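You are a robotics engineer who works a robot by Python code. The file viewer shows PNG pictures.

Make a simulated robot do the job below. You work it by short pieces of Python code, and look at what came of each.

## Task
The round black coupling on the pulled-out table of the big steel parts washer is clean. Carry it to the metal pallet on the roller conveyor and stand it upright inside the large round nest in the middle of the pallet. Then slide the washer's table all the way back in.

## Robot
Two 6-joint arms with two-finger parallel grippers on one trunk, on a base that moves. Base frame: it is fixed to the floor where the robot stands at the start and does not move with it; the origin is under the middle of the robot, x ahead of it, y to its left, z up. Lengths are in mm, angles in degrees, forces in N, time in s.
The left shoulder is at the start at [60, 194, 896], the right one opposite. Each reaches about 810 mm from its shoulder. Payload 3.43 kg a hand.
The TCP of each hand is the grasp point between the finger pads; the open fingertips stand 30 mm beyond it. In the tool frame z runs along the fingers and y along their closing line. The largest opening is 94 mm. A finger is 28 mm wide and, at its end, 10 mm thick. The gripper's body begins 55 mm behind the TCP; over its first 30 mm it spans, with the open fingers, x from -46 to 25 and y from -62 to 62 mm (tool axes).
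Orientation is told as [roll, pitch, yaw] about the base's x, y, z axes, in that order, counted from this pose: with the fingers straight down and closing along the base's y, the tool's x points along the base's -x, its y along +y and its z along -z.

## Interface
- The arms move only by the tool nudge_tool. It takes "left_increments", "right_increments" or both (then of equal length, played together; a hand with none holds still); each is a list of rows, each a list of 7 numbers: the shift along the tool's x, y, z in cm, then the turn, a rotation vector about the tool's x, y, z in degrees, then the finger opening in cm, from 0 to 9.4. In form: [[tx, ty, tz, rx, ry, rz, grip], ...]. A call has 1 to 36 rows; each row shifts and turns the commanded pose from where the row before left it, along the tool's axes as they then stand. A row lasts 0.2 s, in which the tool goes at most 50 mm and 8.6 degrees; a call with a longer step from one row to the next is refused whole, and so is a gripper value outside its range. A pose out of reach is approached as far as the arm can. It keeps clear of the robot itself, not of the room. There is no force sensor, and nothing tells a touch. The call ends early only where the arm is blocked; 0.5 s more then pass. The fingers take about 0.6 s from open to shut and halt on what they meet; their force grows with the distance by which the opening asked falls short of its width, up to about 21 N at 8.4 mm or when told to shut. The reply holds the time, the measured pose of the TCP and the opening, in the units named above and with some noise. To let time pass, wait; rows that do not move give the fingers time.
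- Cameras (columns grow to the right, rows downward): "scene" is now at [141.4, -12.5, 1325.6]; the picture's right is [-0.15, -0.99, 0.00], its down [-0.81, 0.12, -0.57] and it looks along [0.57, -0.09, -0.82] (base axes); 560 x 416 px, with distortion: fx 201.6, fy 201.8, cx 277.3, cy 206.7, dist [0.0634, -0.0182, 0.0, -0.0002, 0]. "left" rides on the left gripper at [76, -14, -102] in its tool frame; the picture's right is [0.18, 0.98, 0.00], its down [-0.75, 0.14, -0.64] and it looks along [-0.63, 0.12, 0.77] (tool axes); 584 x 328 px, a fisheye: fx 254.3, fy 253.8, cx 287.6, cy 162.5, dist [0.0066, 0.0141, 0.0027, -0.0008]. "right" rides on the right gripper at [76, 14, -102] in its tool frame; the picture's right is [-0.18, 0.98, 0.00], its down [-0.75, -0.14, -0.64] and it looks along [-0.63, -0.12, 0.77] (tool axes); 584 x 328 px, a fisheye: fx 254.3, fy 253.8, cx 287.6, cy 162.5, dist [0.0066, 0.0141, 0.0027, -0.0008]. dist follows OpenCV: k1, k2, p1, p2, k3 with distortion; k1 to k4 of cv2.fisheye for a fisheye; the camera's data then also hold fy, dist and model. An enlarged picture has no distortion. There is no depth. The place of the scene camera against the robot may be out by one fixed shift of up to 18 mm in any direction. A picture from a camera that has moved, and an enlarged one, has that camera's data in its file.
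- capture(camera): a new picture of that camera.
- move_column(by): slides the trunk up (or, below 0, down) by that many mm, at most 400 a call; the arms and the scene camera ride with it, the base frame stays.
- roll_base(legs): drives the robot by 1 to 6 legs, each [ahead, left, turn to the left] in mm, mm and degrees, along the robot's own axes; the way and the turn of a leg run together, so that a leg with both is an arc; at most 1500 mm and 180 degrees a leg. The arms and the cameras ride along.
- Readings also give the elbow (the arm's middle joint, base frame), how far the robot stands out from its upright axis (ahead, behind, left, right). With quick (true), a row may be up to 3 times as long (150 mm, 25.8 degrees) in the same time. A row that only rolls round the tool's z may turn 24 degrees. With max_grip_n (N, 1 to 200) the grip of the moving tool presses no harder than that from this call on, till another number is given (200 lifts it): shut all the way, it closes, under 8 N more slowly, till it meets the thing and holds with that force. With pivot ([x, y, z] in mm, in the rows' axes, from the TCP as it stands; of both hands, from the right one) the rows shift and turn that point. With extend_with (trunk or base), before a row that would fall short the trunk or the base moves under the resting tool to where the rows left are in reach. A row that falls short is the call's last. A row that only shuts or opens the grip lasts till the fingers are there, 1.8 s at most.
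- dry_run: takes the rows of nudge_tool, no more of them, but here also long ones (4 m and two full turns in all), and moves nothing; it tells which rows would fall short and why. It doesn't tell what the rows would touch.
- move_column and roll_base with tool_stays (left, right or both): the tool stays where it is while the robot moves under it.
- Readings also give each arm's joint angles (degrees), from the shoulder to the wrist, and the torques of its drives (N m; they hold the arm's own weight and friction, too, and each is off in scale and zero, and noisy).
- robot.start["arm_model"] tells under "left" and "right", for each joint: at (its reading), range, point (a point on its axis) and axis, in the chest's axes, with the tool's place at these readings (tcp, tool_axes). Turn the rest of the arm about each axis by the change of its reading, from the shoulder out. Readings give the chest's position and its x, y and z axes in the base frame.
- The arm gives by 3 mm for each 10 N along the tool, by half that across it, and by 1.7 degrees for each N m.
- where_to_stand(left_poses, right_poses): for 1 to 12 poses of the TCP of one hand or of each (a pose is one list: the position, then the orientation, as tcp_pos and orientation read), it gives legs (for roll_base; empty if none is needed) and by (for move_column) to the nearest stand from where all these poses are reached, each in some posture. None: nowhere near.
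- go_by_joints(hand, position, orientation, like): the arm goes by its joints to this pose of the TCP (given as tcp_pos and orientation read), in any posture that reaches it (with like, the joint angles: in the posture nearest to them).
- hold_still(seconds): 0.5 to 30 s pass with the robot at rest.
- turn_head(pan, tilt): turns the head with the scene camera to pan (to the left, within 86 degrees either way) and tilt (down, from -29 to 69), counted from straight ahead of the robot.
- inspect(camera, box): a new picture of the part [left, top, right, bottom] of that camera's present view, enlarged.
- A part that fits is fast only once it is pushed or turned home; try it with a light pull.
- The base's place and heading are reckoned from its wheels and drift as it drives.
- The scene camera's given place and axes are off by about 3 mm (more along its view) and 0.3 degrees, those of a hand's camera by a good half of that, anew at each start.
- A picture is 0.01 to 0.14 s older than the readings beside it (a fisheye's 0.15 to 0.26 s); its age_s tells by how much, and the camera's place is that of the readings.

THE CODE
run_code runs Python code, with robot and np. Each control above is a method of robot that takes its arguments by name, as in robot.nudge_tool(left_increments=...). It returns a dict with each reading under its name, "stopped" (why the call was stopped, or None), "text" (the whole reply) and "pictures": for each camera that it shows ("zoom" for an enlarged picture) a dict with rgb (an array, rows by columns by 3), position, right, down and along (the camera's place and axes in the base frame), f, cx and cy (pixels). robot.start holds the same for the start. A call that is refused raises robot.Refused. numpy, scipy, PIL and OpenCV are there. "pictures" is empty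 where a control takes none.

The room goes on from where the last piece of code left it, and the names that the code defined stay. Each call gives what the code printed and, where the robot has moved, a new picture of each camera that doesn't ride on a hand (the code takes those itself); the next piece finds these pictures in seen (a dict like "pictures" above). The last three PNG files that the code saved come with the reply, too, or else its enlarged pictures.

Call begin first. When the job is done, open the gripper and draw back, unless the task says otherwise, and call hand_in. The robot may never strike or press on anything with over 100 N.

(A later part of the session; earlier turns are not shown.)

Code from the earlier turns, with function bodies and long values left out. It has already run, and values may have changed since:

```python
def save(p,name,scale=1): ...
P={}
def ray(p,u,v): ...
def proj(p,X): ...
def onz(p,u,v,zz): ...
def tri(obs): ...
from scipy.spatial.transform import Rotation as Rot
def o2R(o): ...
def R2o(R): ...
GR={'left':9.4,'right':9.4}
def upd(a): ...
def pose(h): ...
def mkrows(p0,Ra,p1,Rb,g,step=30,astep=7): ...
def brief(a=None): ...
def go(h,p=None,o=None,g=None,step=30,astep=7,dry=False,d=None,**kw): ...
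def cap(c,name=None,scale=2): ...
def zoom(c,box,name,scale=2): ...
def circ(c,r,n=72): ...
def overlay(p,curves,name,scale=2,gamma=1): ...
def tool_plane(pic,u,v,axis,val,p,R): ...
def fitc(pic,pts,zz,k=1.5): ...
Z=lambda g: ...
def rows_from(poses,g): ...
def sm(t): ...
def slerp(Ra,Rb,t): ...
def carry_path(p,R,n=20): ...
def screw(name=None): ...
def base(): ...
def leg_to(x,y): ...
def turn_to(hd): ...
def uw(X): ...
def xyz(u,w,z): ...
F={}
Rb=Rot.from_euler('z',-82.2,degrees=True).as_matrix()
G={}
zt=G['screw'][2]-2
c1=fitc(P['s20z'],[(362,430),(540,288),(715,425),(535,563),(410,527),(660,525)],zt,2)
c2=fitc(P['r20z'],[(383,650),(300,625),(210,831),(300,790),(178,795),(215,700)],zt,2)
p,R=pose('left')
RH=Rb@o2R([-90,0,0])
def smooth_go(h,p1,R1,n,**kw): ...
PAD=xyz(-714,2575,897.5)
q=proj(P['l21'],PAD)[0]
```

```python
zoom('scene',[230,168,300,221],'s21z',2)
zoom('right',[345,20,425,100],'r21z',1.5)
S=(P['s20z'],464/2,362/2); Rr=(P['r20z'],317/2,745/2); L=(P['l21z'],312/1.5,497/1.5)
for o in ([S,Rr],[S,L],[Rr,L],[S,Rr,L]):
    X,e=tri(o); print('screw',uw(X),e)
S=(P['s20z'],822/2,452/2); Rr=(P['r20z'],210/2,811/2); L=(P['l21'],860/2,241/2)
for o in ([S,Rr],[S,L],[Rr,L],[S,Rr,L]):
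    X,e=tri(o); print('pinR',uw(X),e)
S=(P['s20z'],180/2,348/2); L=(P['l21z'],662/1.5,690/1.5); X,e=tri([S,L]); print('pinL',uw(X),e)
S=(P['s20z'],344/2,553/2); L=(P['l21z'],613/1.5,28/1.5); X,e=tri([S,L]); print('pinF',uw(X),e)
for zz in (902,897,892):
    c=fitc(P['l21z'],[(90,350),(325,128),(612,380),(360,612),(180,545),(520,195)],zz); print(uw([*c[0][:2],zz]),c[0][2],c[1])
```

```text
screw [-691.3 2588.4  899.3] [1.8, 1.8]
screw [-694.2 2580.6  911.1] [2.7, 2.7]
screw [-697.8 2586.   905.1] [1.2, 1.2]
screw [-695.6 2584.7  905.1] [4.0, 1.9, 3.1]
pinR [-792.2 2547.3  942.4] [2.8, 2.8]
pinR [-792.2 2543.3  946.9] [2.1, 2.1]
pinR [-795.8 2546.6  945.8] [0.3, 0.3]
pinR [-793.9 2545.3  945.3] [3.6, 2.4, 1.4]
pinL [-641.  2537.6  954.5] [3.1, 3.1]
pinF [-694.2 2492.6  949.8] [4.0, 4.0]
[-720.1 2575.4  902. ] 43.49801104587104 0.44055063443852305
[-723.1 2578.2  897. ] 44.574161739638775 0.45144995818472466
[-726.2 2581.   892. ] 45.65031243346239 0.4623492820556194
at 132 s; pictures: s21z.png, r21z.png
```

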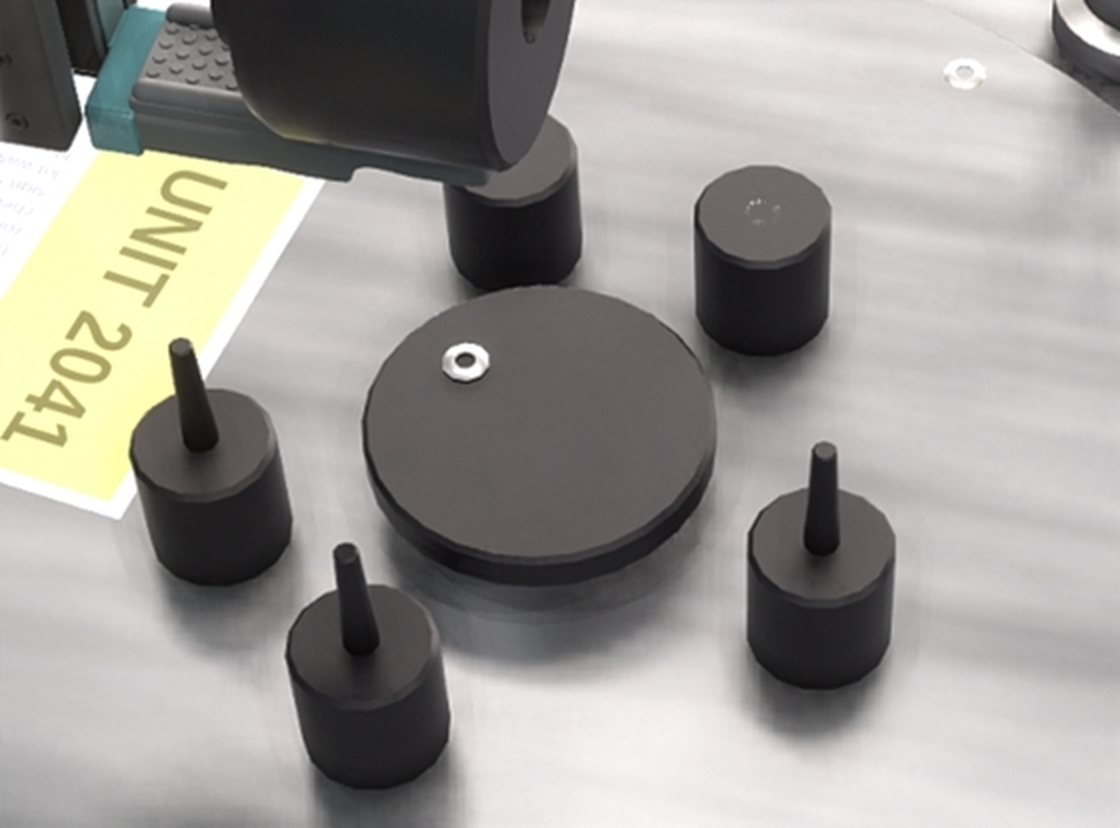

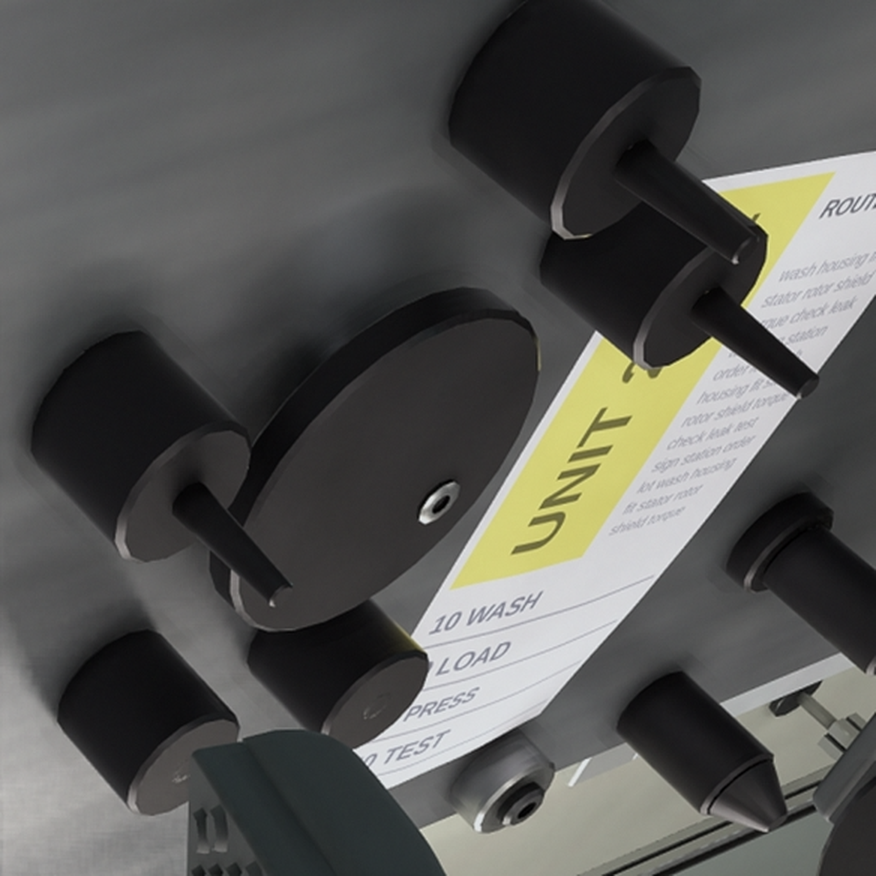

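```python
PAD=xyz(-718,2574,901)
RV=Rb@o2R([0,0,0])
p,R=pose('left'); n=20; ps=[]
pT=PAD+[0,0,92]
for i in range(n+1):
    t=i/n; q=p.copy(); q[:2]=p[:2]+(pT-p)[:2]*sm(t/0.8); q[2]=p[2]+(pT[2]-p[2])*sm((t-0.35)/0.65)
    ps.append((q,slerp(R,RV,sm(t/0.85))))
rows=rows_from(ps,0)
print(robot.dry_run(left_increments=rows)['text'])
a=upd(robot.nudge_tool(left_increments=rows+[Z(0)])); brief(); print(uw(a['left_tcp_pos']))
cap('left','l22')
P['r22z']=robot.inspect(camera='right',box=[350,20,490,130])['pictures']['zoom']
P['s22z']=robot.inspect(camera='scene',box=[225,155,305,221])['pictures']['zoom']
p,R=pose('left')
cv=[circ(PAD,44.4),circ(p+R@[0,0,38],37)]
overlay(P['r22z'],cv,'o1.png',1.5,0.7); overlay(P['s22z'],cv,'o2.png',1.5,0.7); overlay(P['l22'],cv+[[xyz(-794,2545,945)],[xyz(-642,2543,945)],[xyz(-696,2495,945)]],'l22.png',2,0.7)
```

```text
every row is in reach
left [-362.0, -2645.7, 991.0] [-0.4, 0.1, -82.0] w 77.6 q [-6.2, 54.6, 0.0, 56.4, -20.6, 72.4, 13.3] tq [-9.52, -27.17, -0.05, -8.13, 0.0, -0.05, -0.1] el [-346.2, -2368.4, 1253.2]
right [-745.2, -2477.1, 1130.5] [24.9, -24.7, -82.3] w 94.3 q [1.3, -8.4, 0.0, 126.0, 10.8, 40.6, -17.6] tq [-1.38, -5.03, 0.07, -5.29, 0.44, -0.37, -0.02] el [-908.7, -2149.8, 1394.6]
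base [-612.5, -2060.3, -82.2] chest [-611.8, -2062.9, 1093.6] out [659.0, 312.0, 355.0, 366.0] t 136.6
[-717.7 2572.1  991. ]
at 137 s; pictures: scene, o1.png, o2.png, l22.png
```

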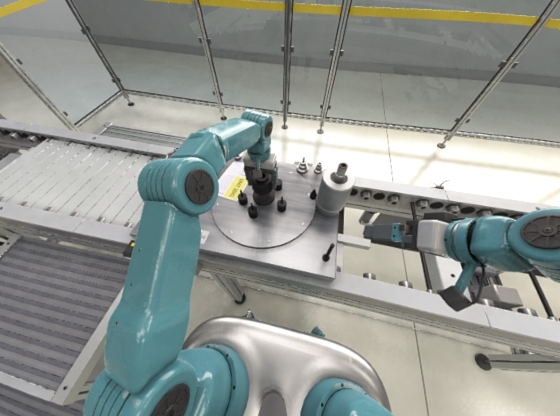

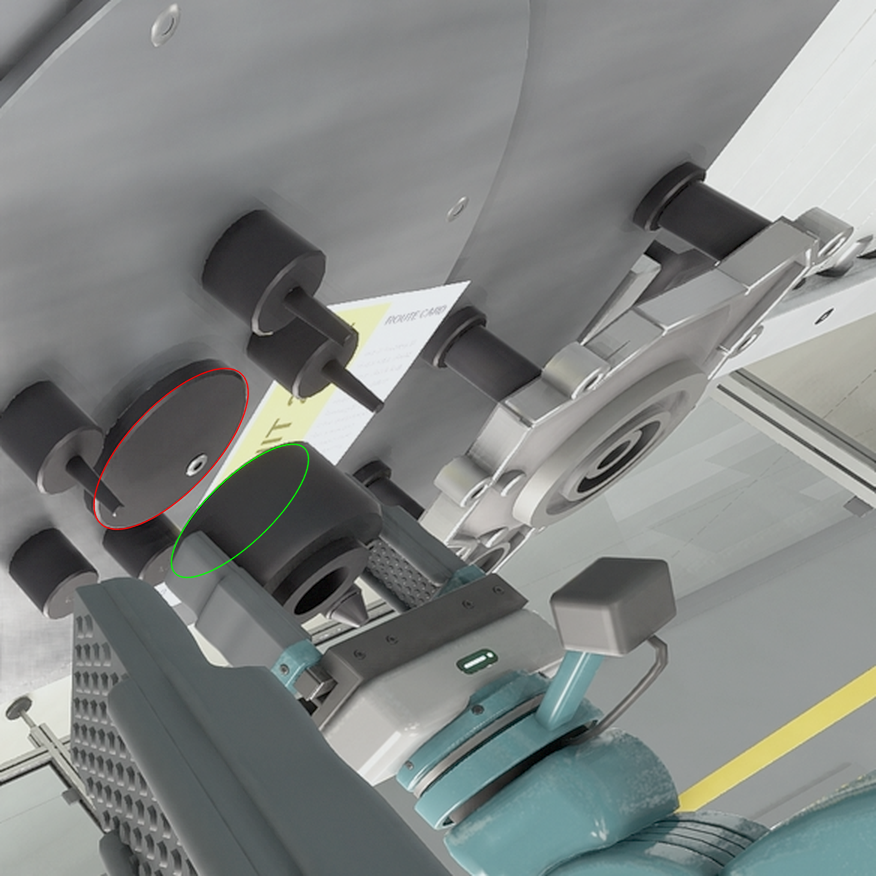

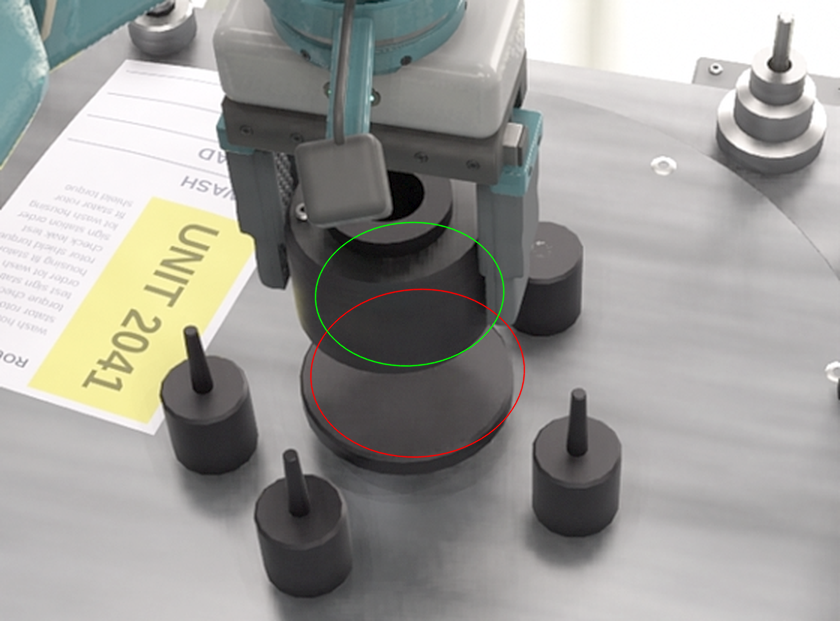

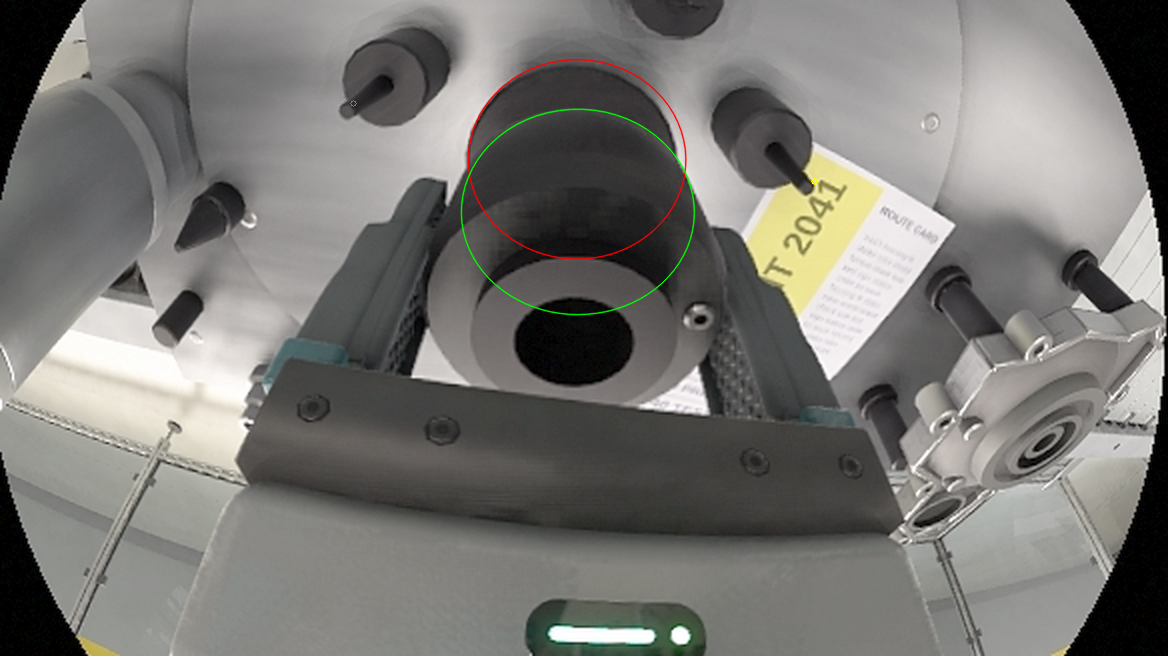

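```python
rows=[[-0.15,-0.05,0.5,0,0,0,0],[-0.15,-0.05,1.0,0,0,0,0],[-0.05,0,1.2,0,0,0,0],[0,0,1.0,0,0,0,0],[0,0,0.6,0,0,0,0],[0,0,0.3,0,0,0,0]]
a=upd(robot.nudge_tool(left_increments=rows)); print(uw(a['left_tcp_pos']),a['left_joint torques'],a['t'])
for i in range(7):
    a=upd(robot.nudge_tool(left_increments=[[0,0,0.25,0,0,0,0]])); print(uw(a['left_tcp_pos']),a['left_joint torques'],a['t'])
    if a['left_joint torques'][3]>-5.0 or a.get('stopped'): break
P['r23z']=robot.inspect(camera='right',box=[350,25,440,105])['pictures']['zoom']; save(P['r23z'],'r23z.png',1.5)
zoom('scene',[225,160,305,221],'s23z',1.5); screw('l23z')
```

```text
[-719.7 2575.4  946.1] [-11.19, -28.75, 0.03, -8.04, 0.0, -0.01, 0.09] 138.3
[-718.6 2575.1  943.9] [-9.54, -25.94, 0.18, -7.12, 0.07, -0.18, -0.05] 138.8
[-718.7 2575.3  943.9] [-9.99, -22.55, 0.1, -6.71, 0.17, -0.2, 0.01] 139.3
[-719.4 2576.9  944.3] [-6.84, -19.01, 0.24, -4.52, 0.15, -0.05, -0.18] 139.7
screw shift px -3 -12 score 0.71
at 140 s; pictures: scene, r23z.png, s23z.png, l23z.png
```

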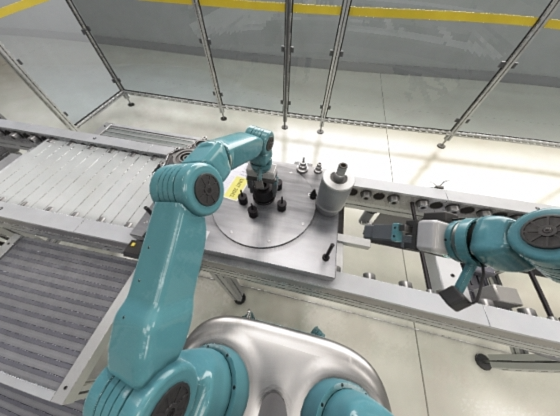

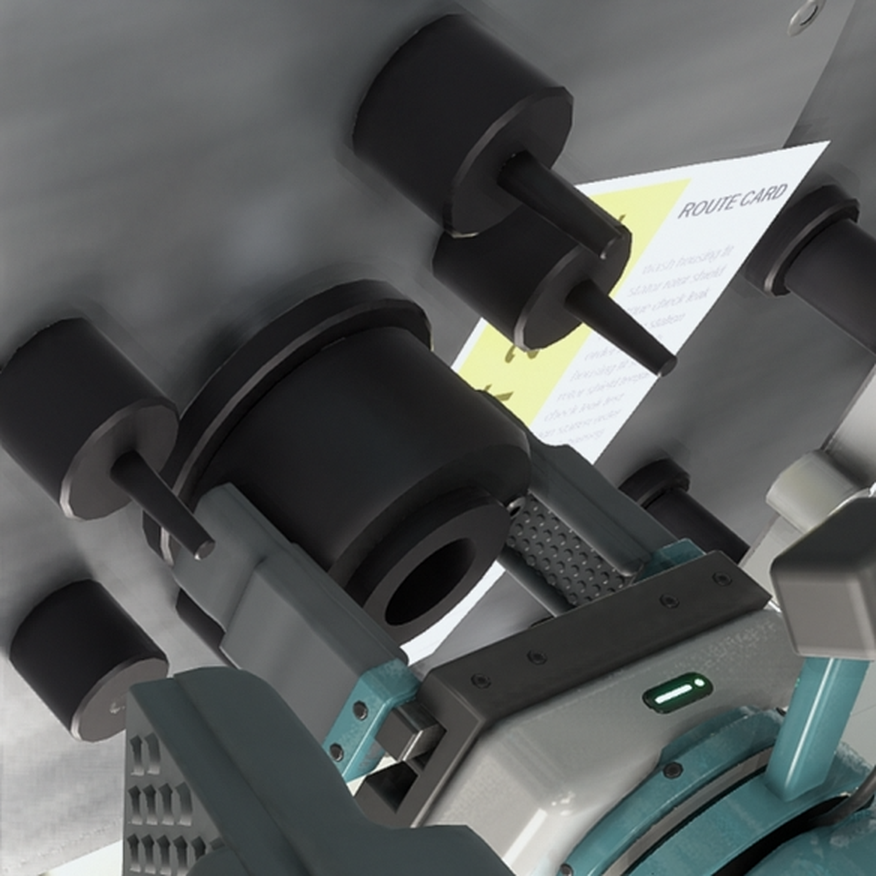

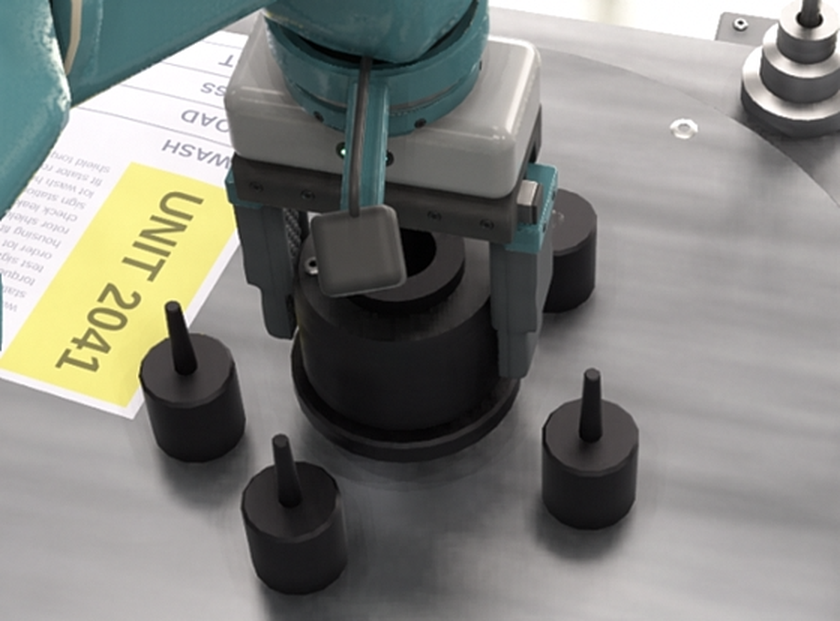

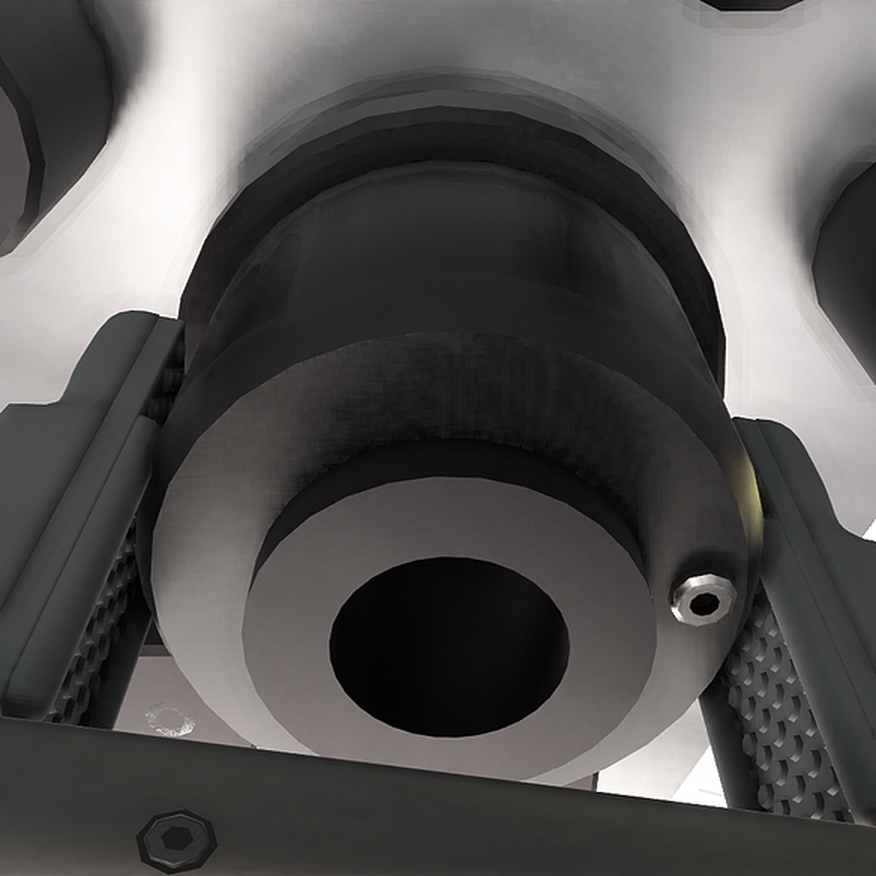

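```python
a=upd(robot.nudge_tool(left_increments=[[0,0,-0.15,0,0,0,0],[0,0,-0.1,0,0,0,9.0],Z(9.0),Z(9.0),Z(9.0)])); GR['left']=9.0
print(uw(a['left_tcp_pos']),a['left_gripper_width'],a['left_joint torques']); screw('l24z')
a=upd(robot.nudge_tool(left_increments=[[0,0,-0.5,0,0,0,9.0]]+[[0,0,-1.0,0,0,0,9.0]]*6+[[0,0,-2.0,0,0,0,9.4]]*3)); GR['left']=9.4
a=upd(robot.hold_still(seconds=2)); brief()
zoom('right',[345,20,435,105],'r25z',1.5); zoom('scene',[225,160,305,221],'s25z',1.5); cap('left','l25')
```

```text
[-718.9 2575.4  940. ] 89.6 [-6.87, -18.79, -0.06, -4.32, 0.05, 0.04, 0.07]
screw shift px 0 3 score 0.68
left [-361.2, -2649.7, 1064.2] [0.0, 0.1, -81.9] w 93.9 q [-8.8, 54.6, 0.0, 42.7, -19.8, 86.2, 10.9] tq [-6.77, -18.25, 0.08, -4.82, 0.0, 0.02, 0.04] el [-360.7, -2368.8, 1258.7]
right [-746.1, -2476.4, 1131.0] [24.9, -24.8, -82.2] w 94.3 q [1.3, -8.4, 0.0, 126.0, 10.8, 40.6, -17.6] tq [-1.54, -5.19, 0.22, -5.38, 0.41, -0.35, -0.03] el [-908.7, -2149.8, 1394.6]
base [-612.5, -2060.3, -82.2] chest [-611.0, -2062.6, 1094.2] out [663.0, 311.0, 355.0, 366.0] t 146.1
at 146 s; pictures: scene, r25z.png, s25z.png, l25.png
```

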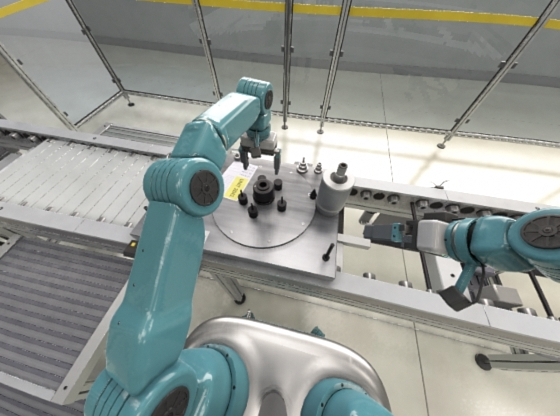

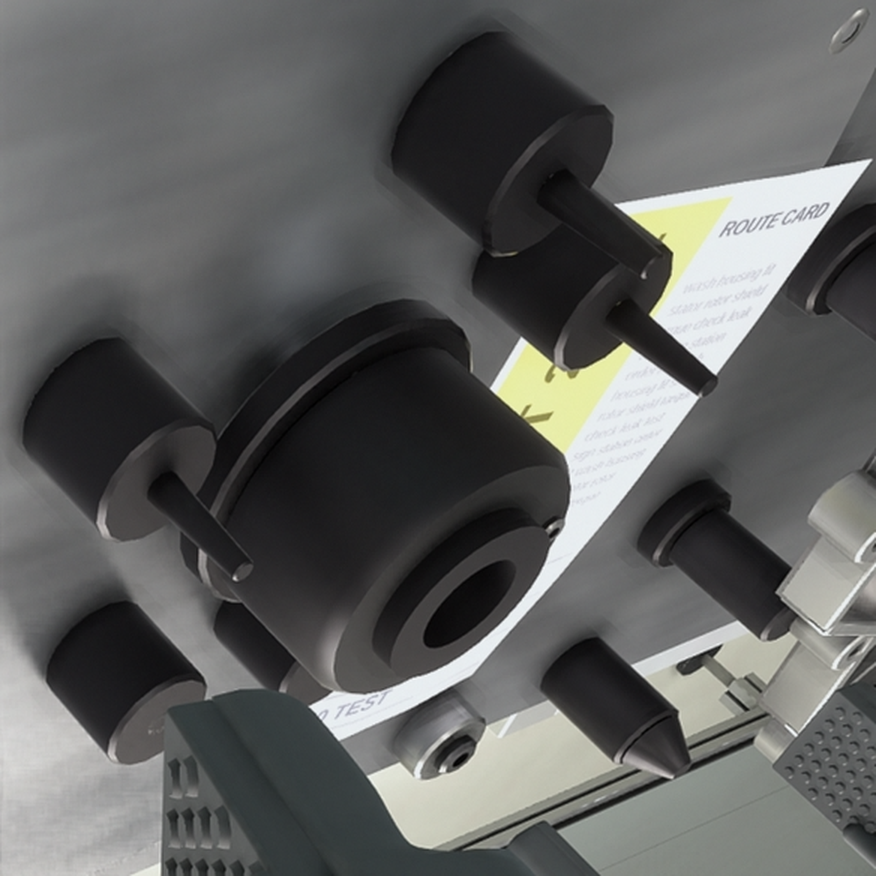

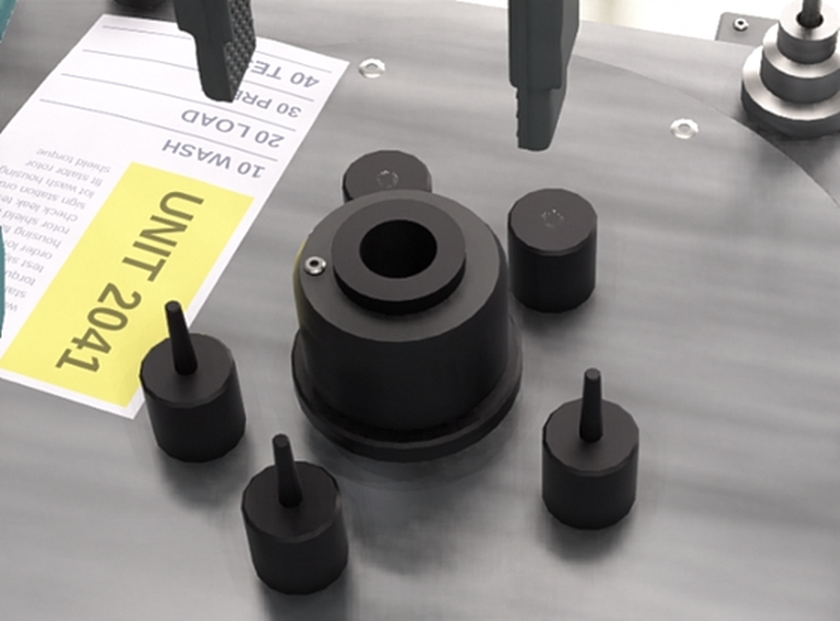

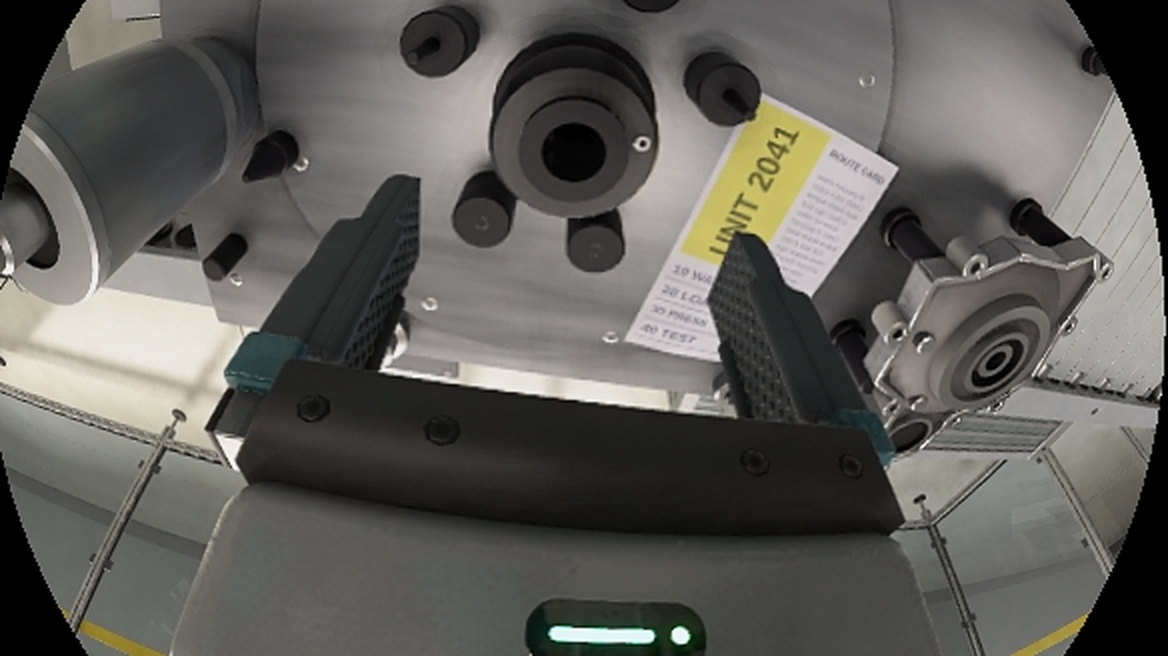

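```python
def rb(x,y,z):
    b=base(); h=np.radians(b[2]); return np.array([b[0]+x*np.cos(h)-y*np.sin(h),b[1]+x*np.sin(h)+y*np.cos(h),z])
a=go('left',rb(370,200,1075),RV)
a=go('right',rb(320,-210,1090),RV)
a=upd(robot.roll_base(legs=[[-1000,0,0]])); 
a=upd(robot.turn_head(pan=0,tilt=25)); cap('scene','s26'); q=proj(P['s26'],PAD)[0]
zoom('scene',[int(q[0]-45),int(q[1]-35),int(q[0]+45),int(q[1]+30)],'s26z',1.5)
a=turn_to(8)
a=upd(robot.move_column(by=-200)); brief()
a=upd(robot.turn_head(pan=30,tilt=35))
```

```text
left [-364.4, -2397.3, 1076.3] [-0.1, 0.2, -82.5] w 93.9 tq [-2.33, -7.63, 0.08, -4.21, -0.03, 0.03, -0.05]
right [-776.9, -2406.3, 1091.1] [-0.2, -0.1, -82.4] w 94.3 tq [-2.0, -3.75, 0.27, -4.83, -0.04, 0.01, 0.0]
left [-396.1, -849.4, 877.0] [-0.1, 0.2, 6.4] w 93.9 q [-11.1, 5.4, 0.0, 120.4, -22.7, 60.4, 23.2] tq [-2.36, -6.53, 0.22, -3.75, 0.01, 0.01, 0.07] el [-651.5, -788.0, 1194.3]
right [-397.6, -1260.3, 892.0] [-0.2, -0.1, 6.3] w 94.3 q [-12.0, -4.5, 0.0, 128.0, -22.3, 62.7, 23.7] tq [-1.35, -4.05, 0.31, -4.75, -0.03, -0.13, 0.02] el [-635.4, -1380.2, 1196.3]
base [-737.1, -1090.7, 6.6] chest [-736.5, -1088.5, 893.7] out [418.0, 311.0, 356.0, 367.0] t 179.0
at 180 s; pictures: scene, s26.png, s26z.png
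```

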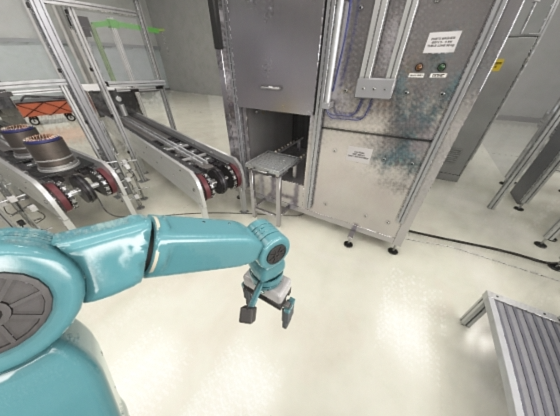

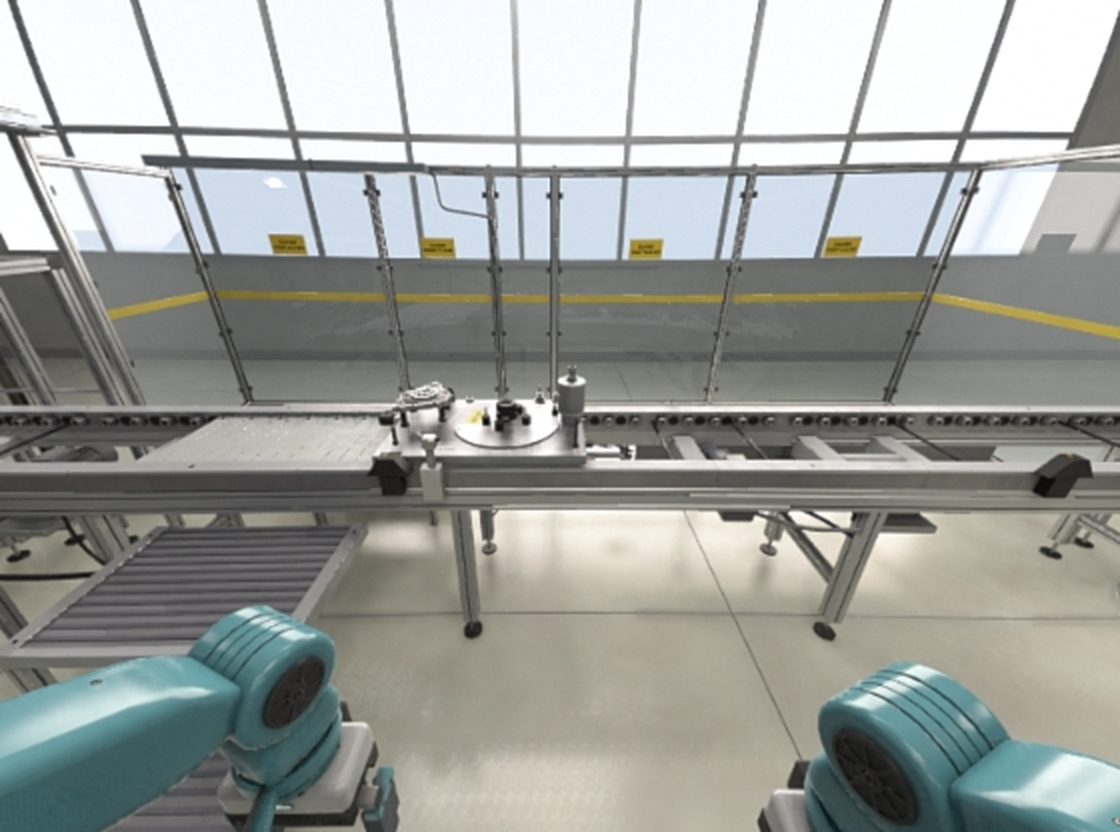

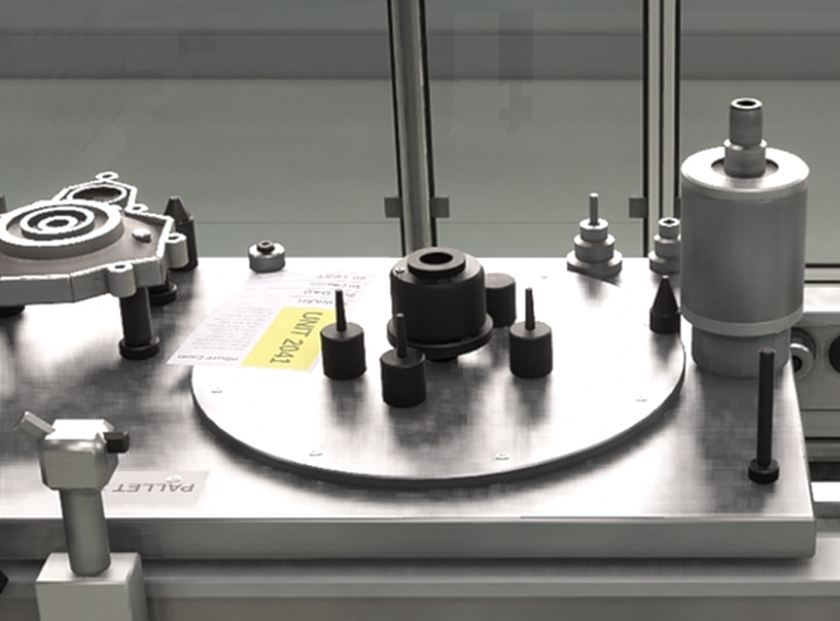

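```python
a=upd(robot.roll_base(legs=[leg_to(0,-160)])); 
a=turn_to(8); brief()
a=upd(robot.turn_head(pan=8,tilt=50)); cap('scene','s27')
q=proj(P['s27'],[650,120,600])[0]; print(q)
zoom('scene',[int(q[0]-80),int(q[1]-80),int(q[0]+80),int(q[1]+60)],'s27z',2)
```

```text
left [342.9, 94.0, 877.6] [0.0, 0.2, 8.1] w 93.9 q [-11.0, 5.4, 0.0, 120.4, -22.7, 60.4, 23.2] tq [-3.22, -6.96, 0.4, -3.99, 0.0, 0.08, -0.01] el [86.7, 150.2, 1194.9]
right [353.5, -316.8, 891.2] [-0.1, 0.1, 8.1] w 94.3 q [-12.0, -4.5, 0.0, 128.1, -22.4, 62.7, 23.7] tq [-1.54, -4.17, 0.17, -5.19, 0.06, -0.05, -0.01] el [123.9, -446.3, 1195.3]
base [9.9, -156.0, 8.5] chest [10.1, -155.8, 894.3] out [418.0, 312.0, 356.0, 367.0] t 192.5
[257.19 218.81]
at 194 s; pictures: scene, s27.png, s27z.png
```

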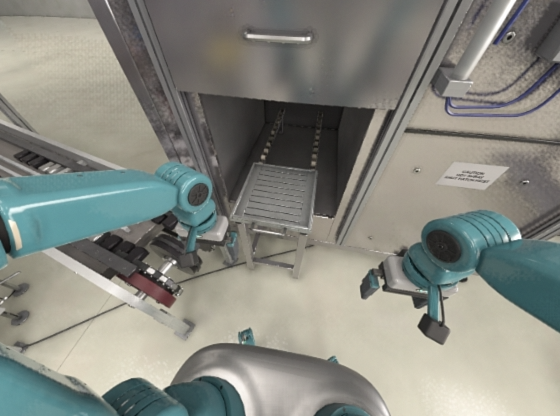

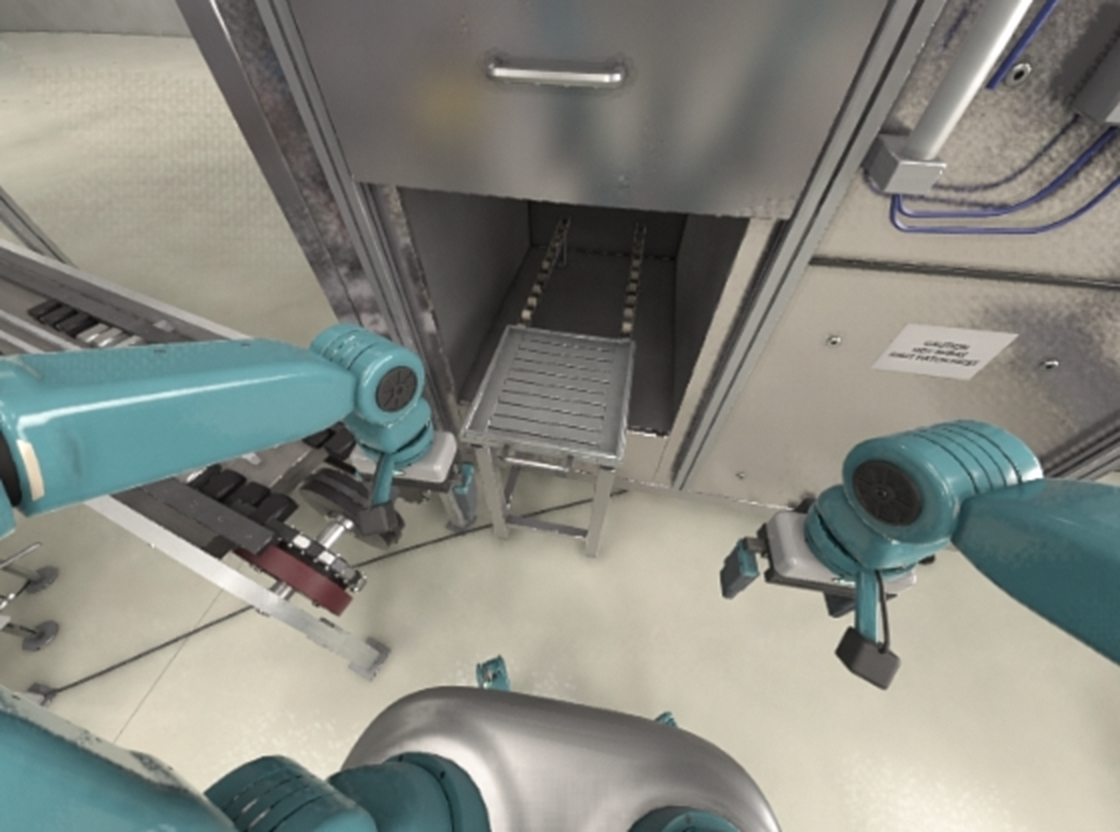

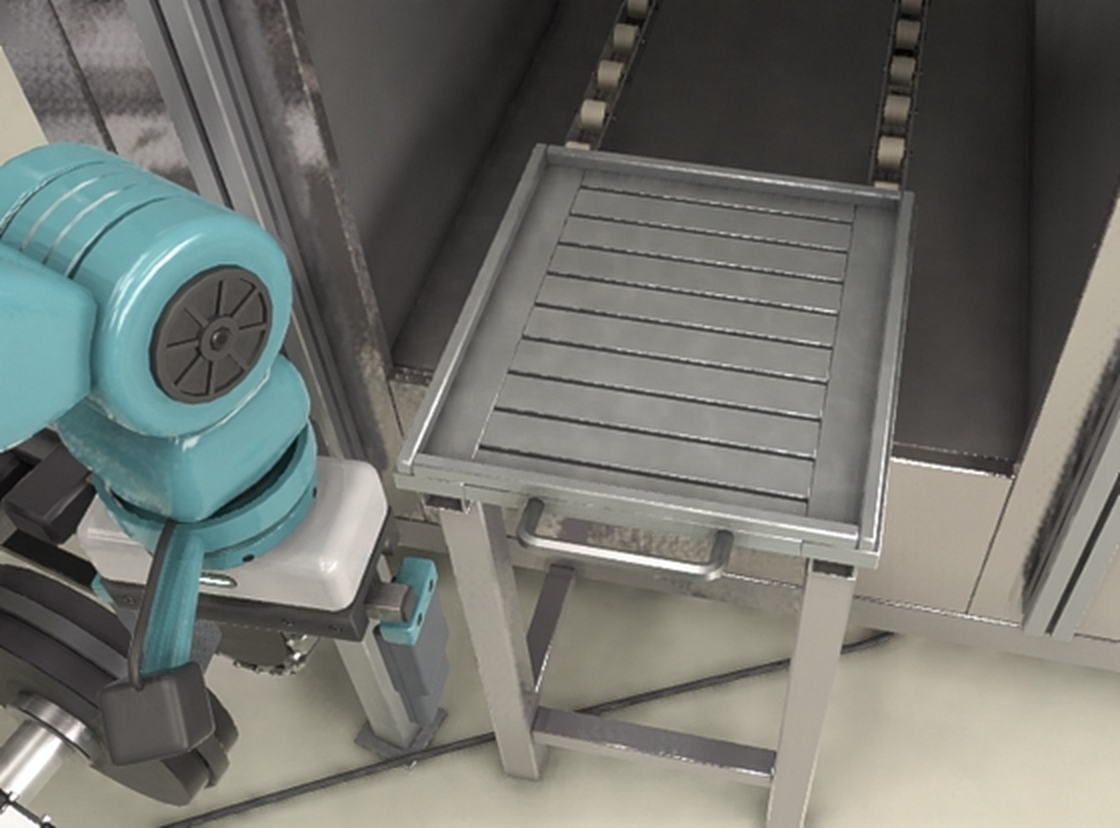

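```python
for nm,A,B in [('NL',(153,538),(397,470)),('NR',(677,519),(879,555)),('FL',(222,149),(536,145)),('FR',(618,140),(914,193))]:
    print(nm,onz(P['zc'],A[0]/2,A[1]/2,630),onz(P['s27z'],B[0]/2,B[1]/2,630))
print('legs',onz(P['zc'],310/2,803/2,0),onz(P['s27z'],522/2,778/2,0))
print('handle',onz(P['zc'],415/2,580/2,612),onz(P['s27z'],618/2,556/2,612))
print('rail ends',onz(P['s27'],567/2,220/2,600),onz(P['s27'],641/2,224/2,600))
print('sill',[onz(P['s27z'],1018/2,476/2,zz) for zz in (350,400,450)], onz(P['s27z'],1030/2,632/2,100), onz(P['s27z'],1030/2,665/2,0))
print('sill tri',tri([(P['zc'],758/2,402/2),(P['r1'],461/2,158/2)]))
print('conv',onz(P['s27'],372/2,678/2,0))
```

```text
NL [538.66 284.45 630.  ] [603.13 225.17 630.  ]
NR [583.79 -64.79 630.  ] [ 630.58 -125.75  630.  ]
FL [926.37 333.09 630.  ] [987.83 263.35 630.  ]
FR [968.42 -12.76 630.  ] [1019.75  -86.36  630.  ]
legs [579.29 269.34   0.  ] [641.59 209.21   0.  ]
handle [532.36 107.96 612.  ] [589.37  51.29 612.  ]
rail ends [1698.65  286.09  600.  ] [1744.42    5.37  600.  ]
sill [array([ 955.1 , -245.79,  350.  ]), array([ 914.3 , -239.47,  400.  ]), array([ 873.51, -233.16,  450.  ])] [ 935.83 -315.26  100.  ] [ 953.07 -335.68    0.  ]
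sill tri (array([ 794.2, -150.7,  495.2]), [2.6, 2.6])
conv [183.44 406.23   0.  ]
at 194 s; pictures: none, as the robot has not moved
```

```python
a=turn_to(6.2)
a=upd(robot.move_column(by=-100)); brief()
TH=6.1
Rw=Rot.from_euler('z',TH,degrees=True).as_matrix(); D=Rw[:,0]; Ld=Rw[:,1]
H0=np.array([589,51,612.])
r=go('left',H0-D*90+[0,0,90],Rw@o2R([0,-40,0]),dry=True)
r=go('left',H0-D*50+[0,0,10],Rw@o2R([0,-65,0]),dry=True)
a=go('left',H0-D*90+[0,0,90],Rw@o2R([0,-40,0]))
a=upd(robot.hold_still(seconds=0.5)); brief()
cap('left','l28'); print(proj(P['l28'],H0)*2)
q=proj(cap('scene'),H0)[0]; zoom('scene',[int(q[0]-60),int(q[1]-50),int(q[0]+60),int(q[1]+40)],'s28z',2)
```

```text
left [353.1, 80.1, 778.7] [-0.2, 0.2, 5.6] w 93.9 q [-11.1, 5.3, 0.0, 120.4, -22.6, 60.5, 23.2] tq [-2.47, -6.66, 0.3, -4.13, -0.08, -0.05, 0.1] el [102.9, 145.6, 1095.5]
right [347.7, -331.2, 792.0] [-0.2, -0.1, 5.7] w 94.3 q [-12.1, -4.6, 0.0, 128.1, -22.3, 62.7, 23.7] tq [-1.2, -3.93, 0.02, -4.74, -0.02, -0.07, 0.0] el [111.9, -447.1, 1094.1]
base [8.6, -157.1, 5.8] chest [9.7, -155.1, 794.6] out [417.0, 311.0, 356.0, 367.0] t 196.4
every row is in reach
left hand would fall short: row 10 (row 10: joint 4 at its end (1 is at the shoulder); short by 12.0 mm and 3.0 degrees; another posture of the arm reaches the last pose; with extend_with the robot looks for a place from which the rows are in reach)
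left [499.2, 41.0, 700.5] [0.2, -40.1, 6.2] w 93.9 tq [-4.07, -10.64, 0.04, -3.43, -0.26, 0.25, 0.05]
left [499.1, 41.0, 700.4] [0.4, -40.0, 6.1] w 93.9 q [-12.2, 24.6, 0.0, 128.3, -114.5, 26.1, 113.6] tq [-4.3, -10.81, 0.08, -3.65, -0.21, 0.29, 0.05] el [201.4, 125.6, 1064.7]
right [347.5, -331.3, 791.5] [-0.2, 0.0, 5.7] w 94.3 q [-12.0, -4.5, 0.0, 128.1, -22.3, 62.6, 23.7] tq [-1.62, -4.53, 0.05, -4.85, 0.04, -0.05, -0.01] el [111.9, -447.1, 1094.1]
base [8.6, -157.1, 5.8] chest [9.6, -155.1, 794.6] out [539.0, 311.0, 356.0, 367.0] t 199.3
[[568.76 156.53]]
at 199 s; pictures: scene, l28.png, s28z.png
```

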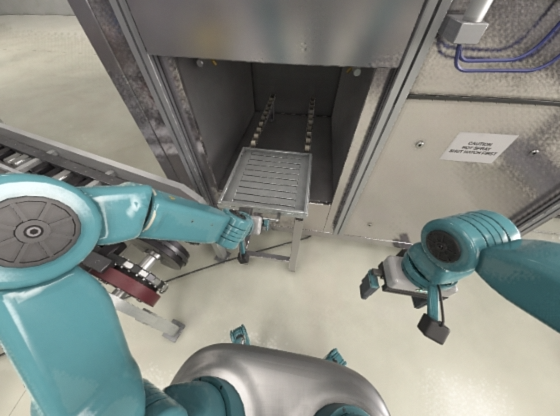

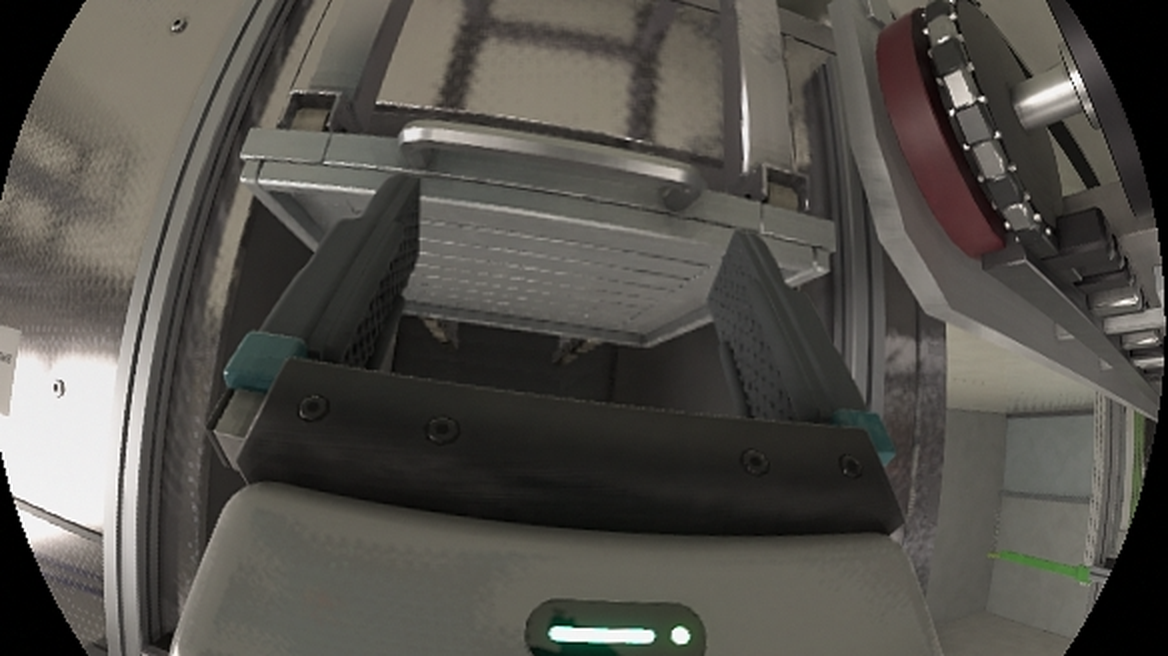

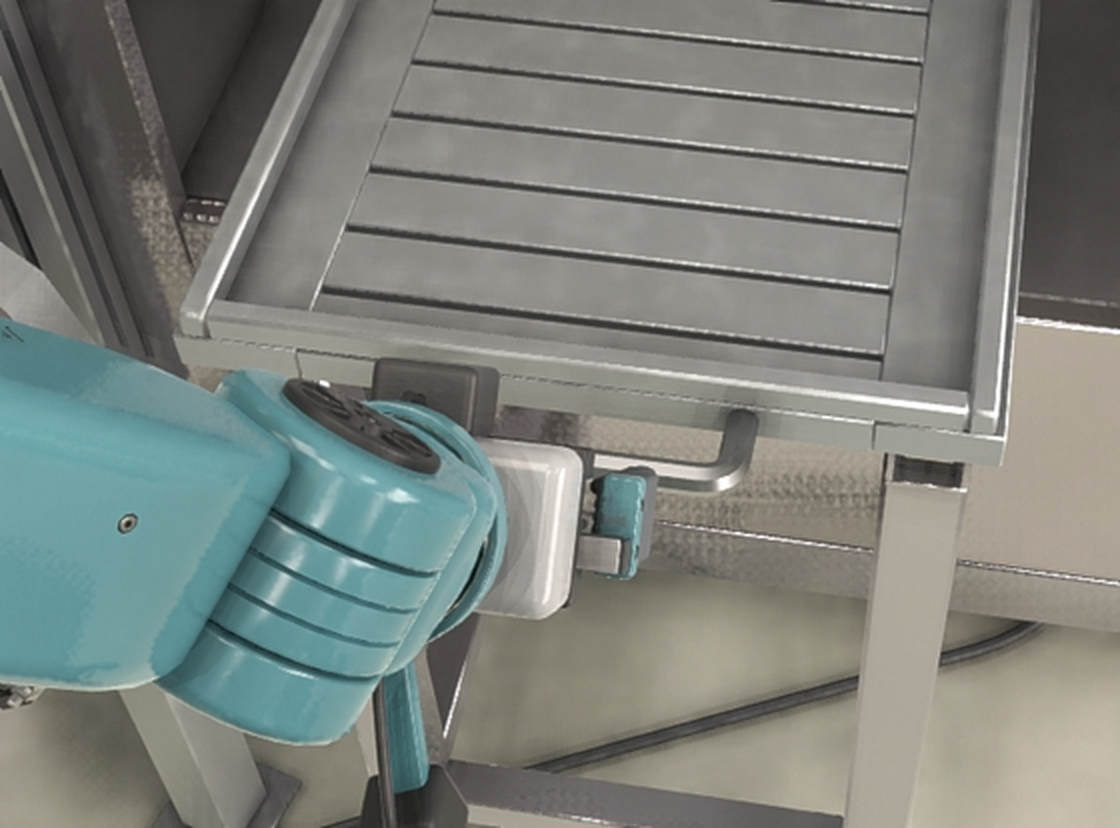

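```python
for nm,A,B in [('corner R',(728,478),(409,135)),('root R',(742,415),(418,155)),('NR bot',(1002,462),(250,129)),('seam R',(876,424),(328,163)),('seam L',(297,351),(760,232)),('NL',(177,336),(835,250))]:
    X,e=tri([(P['s28z'],A[0]/2,A[1]/2),(P['l28'],B[0]/2,B[1]/2)]); print(nm,X,e, (X-H0)@Rw)
zoom('left',[185,40,365,130],'l28z',2)
for pit in (-55,-60,-65):
    r=go('left',H0-D*50+[0,0,20],Rw@o2R([0,pit,0]),dry=True)
```

```text
corner R [591.3 -21.4 617.3] [3.5, 3.5] [ -5.41 -72.23   5.3 ]
root R [630.5 -19.1 608.2] [5.2, 5.2] [ 33.82 -74.11  -3.8 ]
NR bot [ 639.5 -127.6  600.1] [2.9, 2.9] [  31.24 -182.96  -11.9 ]
seam R [635.8 -72.5 616.1] [1.3, 1.3] [  33.41 -127.77    4.1 ]
seam L [620.3 180.6 610.7] [2.2, 2.2] [ 44.89 125.54  -1.3 ]
NL [615.2 236.6 610.4] [0.9, 0.9] [ 45.77 181.77  -1.6 ]
every row is in reach
every row is in reach
left hand would fall short: row 4 (row 4: joint 4 at its end (1 is at the shoulder); short by 8.0 mm and 3.0 degrees; another posture of the arm reaches the last pose; with extend_with the robot looks for a place from which the rows are in reach)
at 199 s; pictures: scene, l28z.png
```

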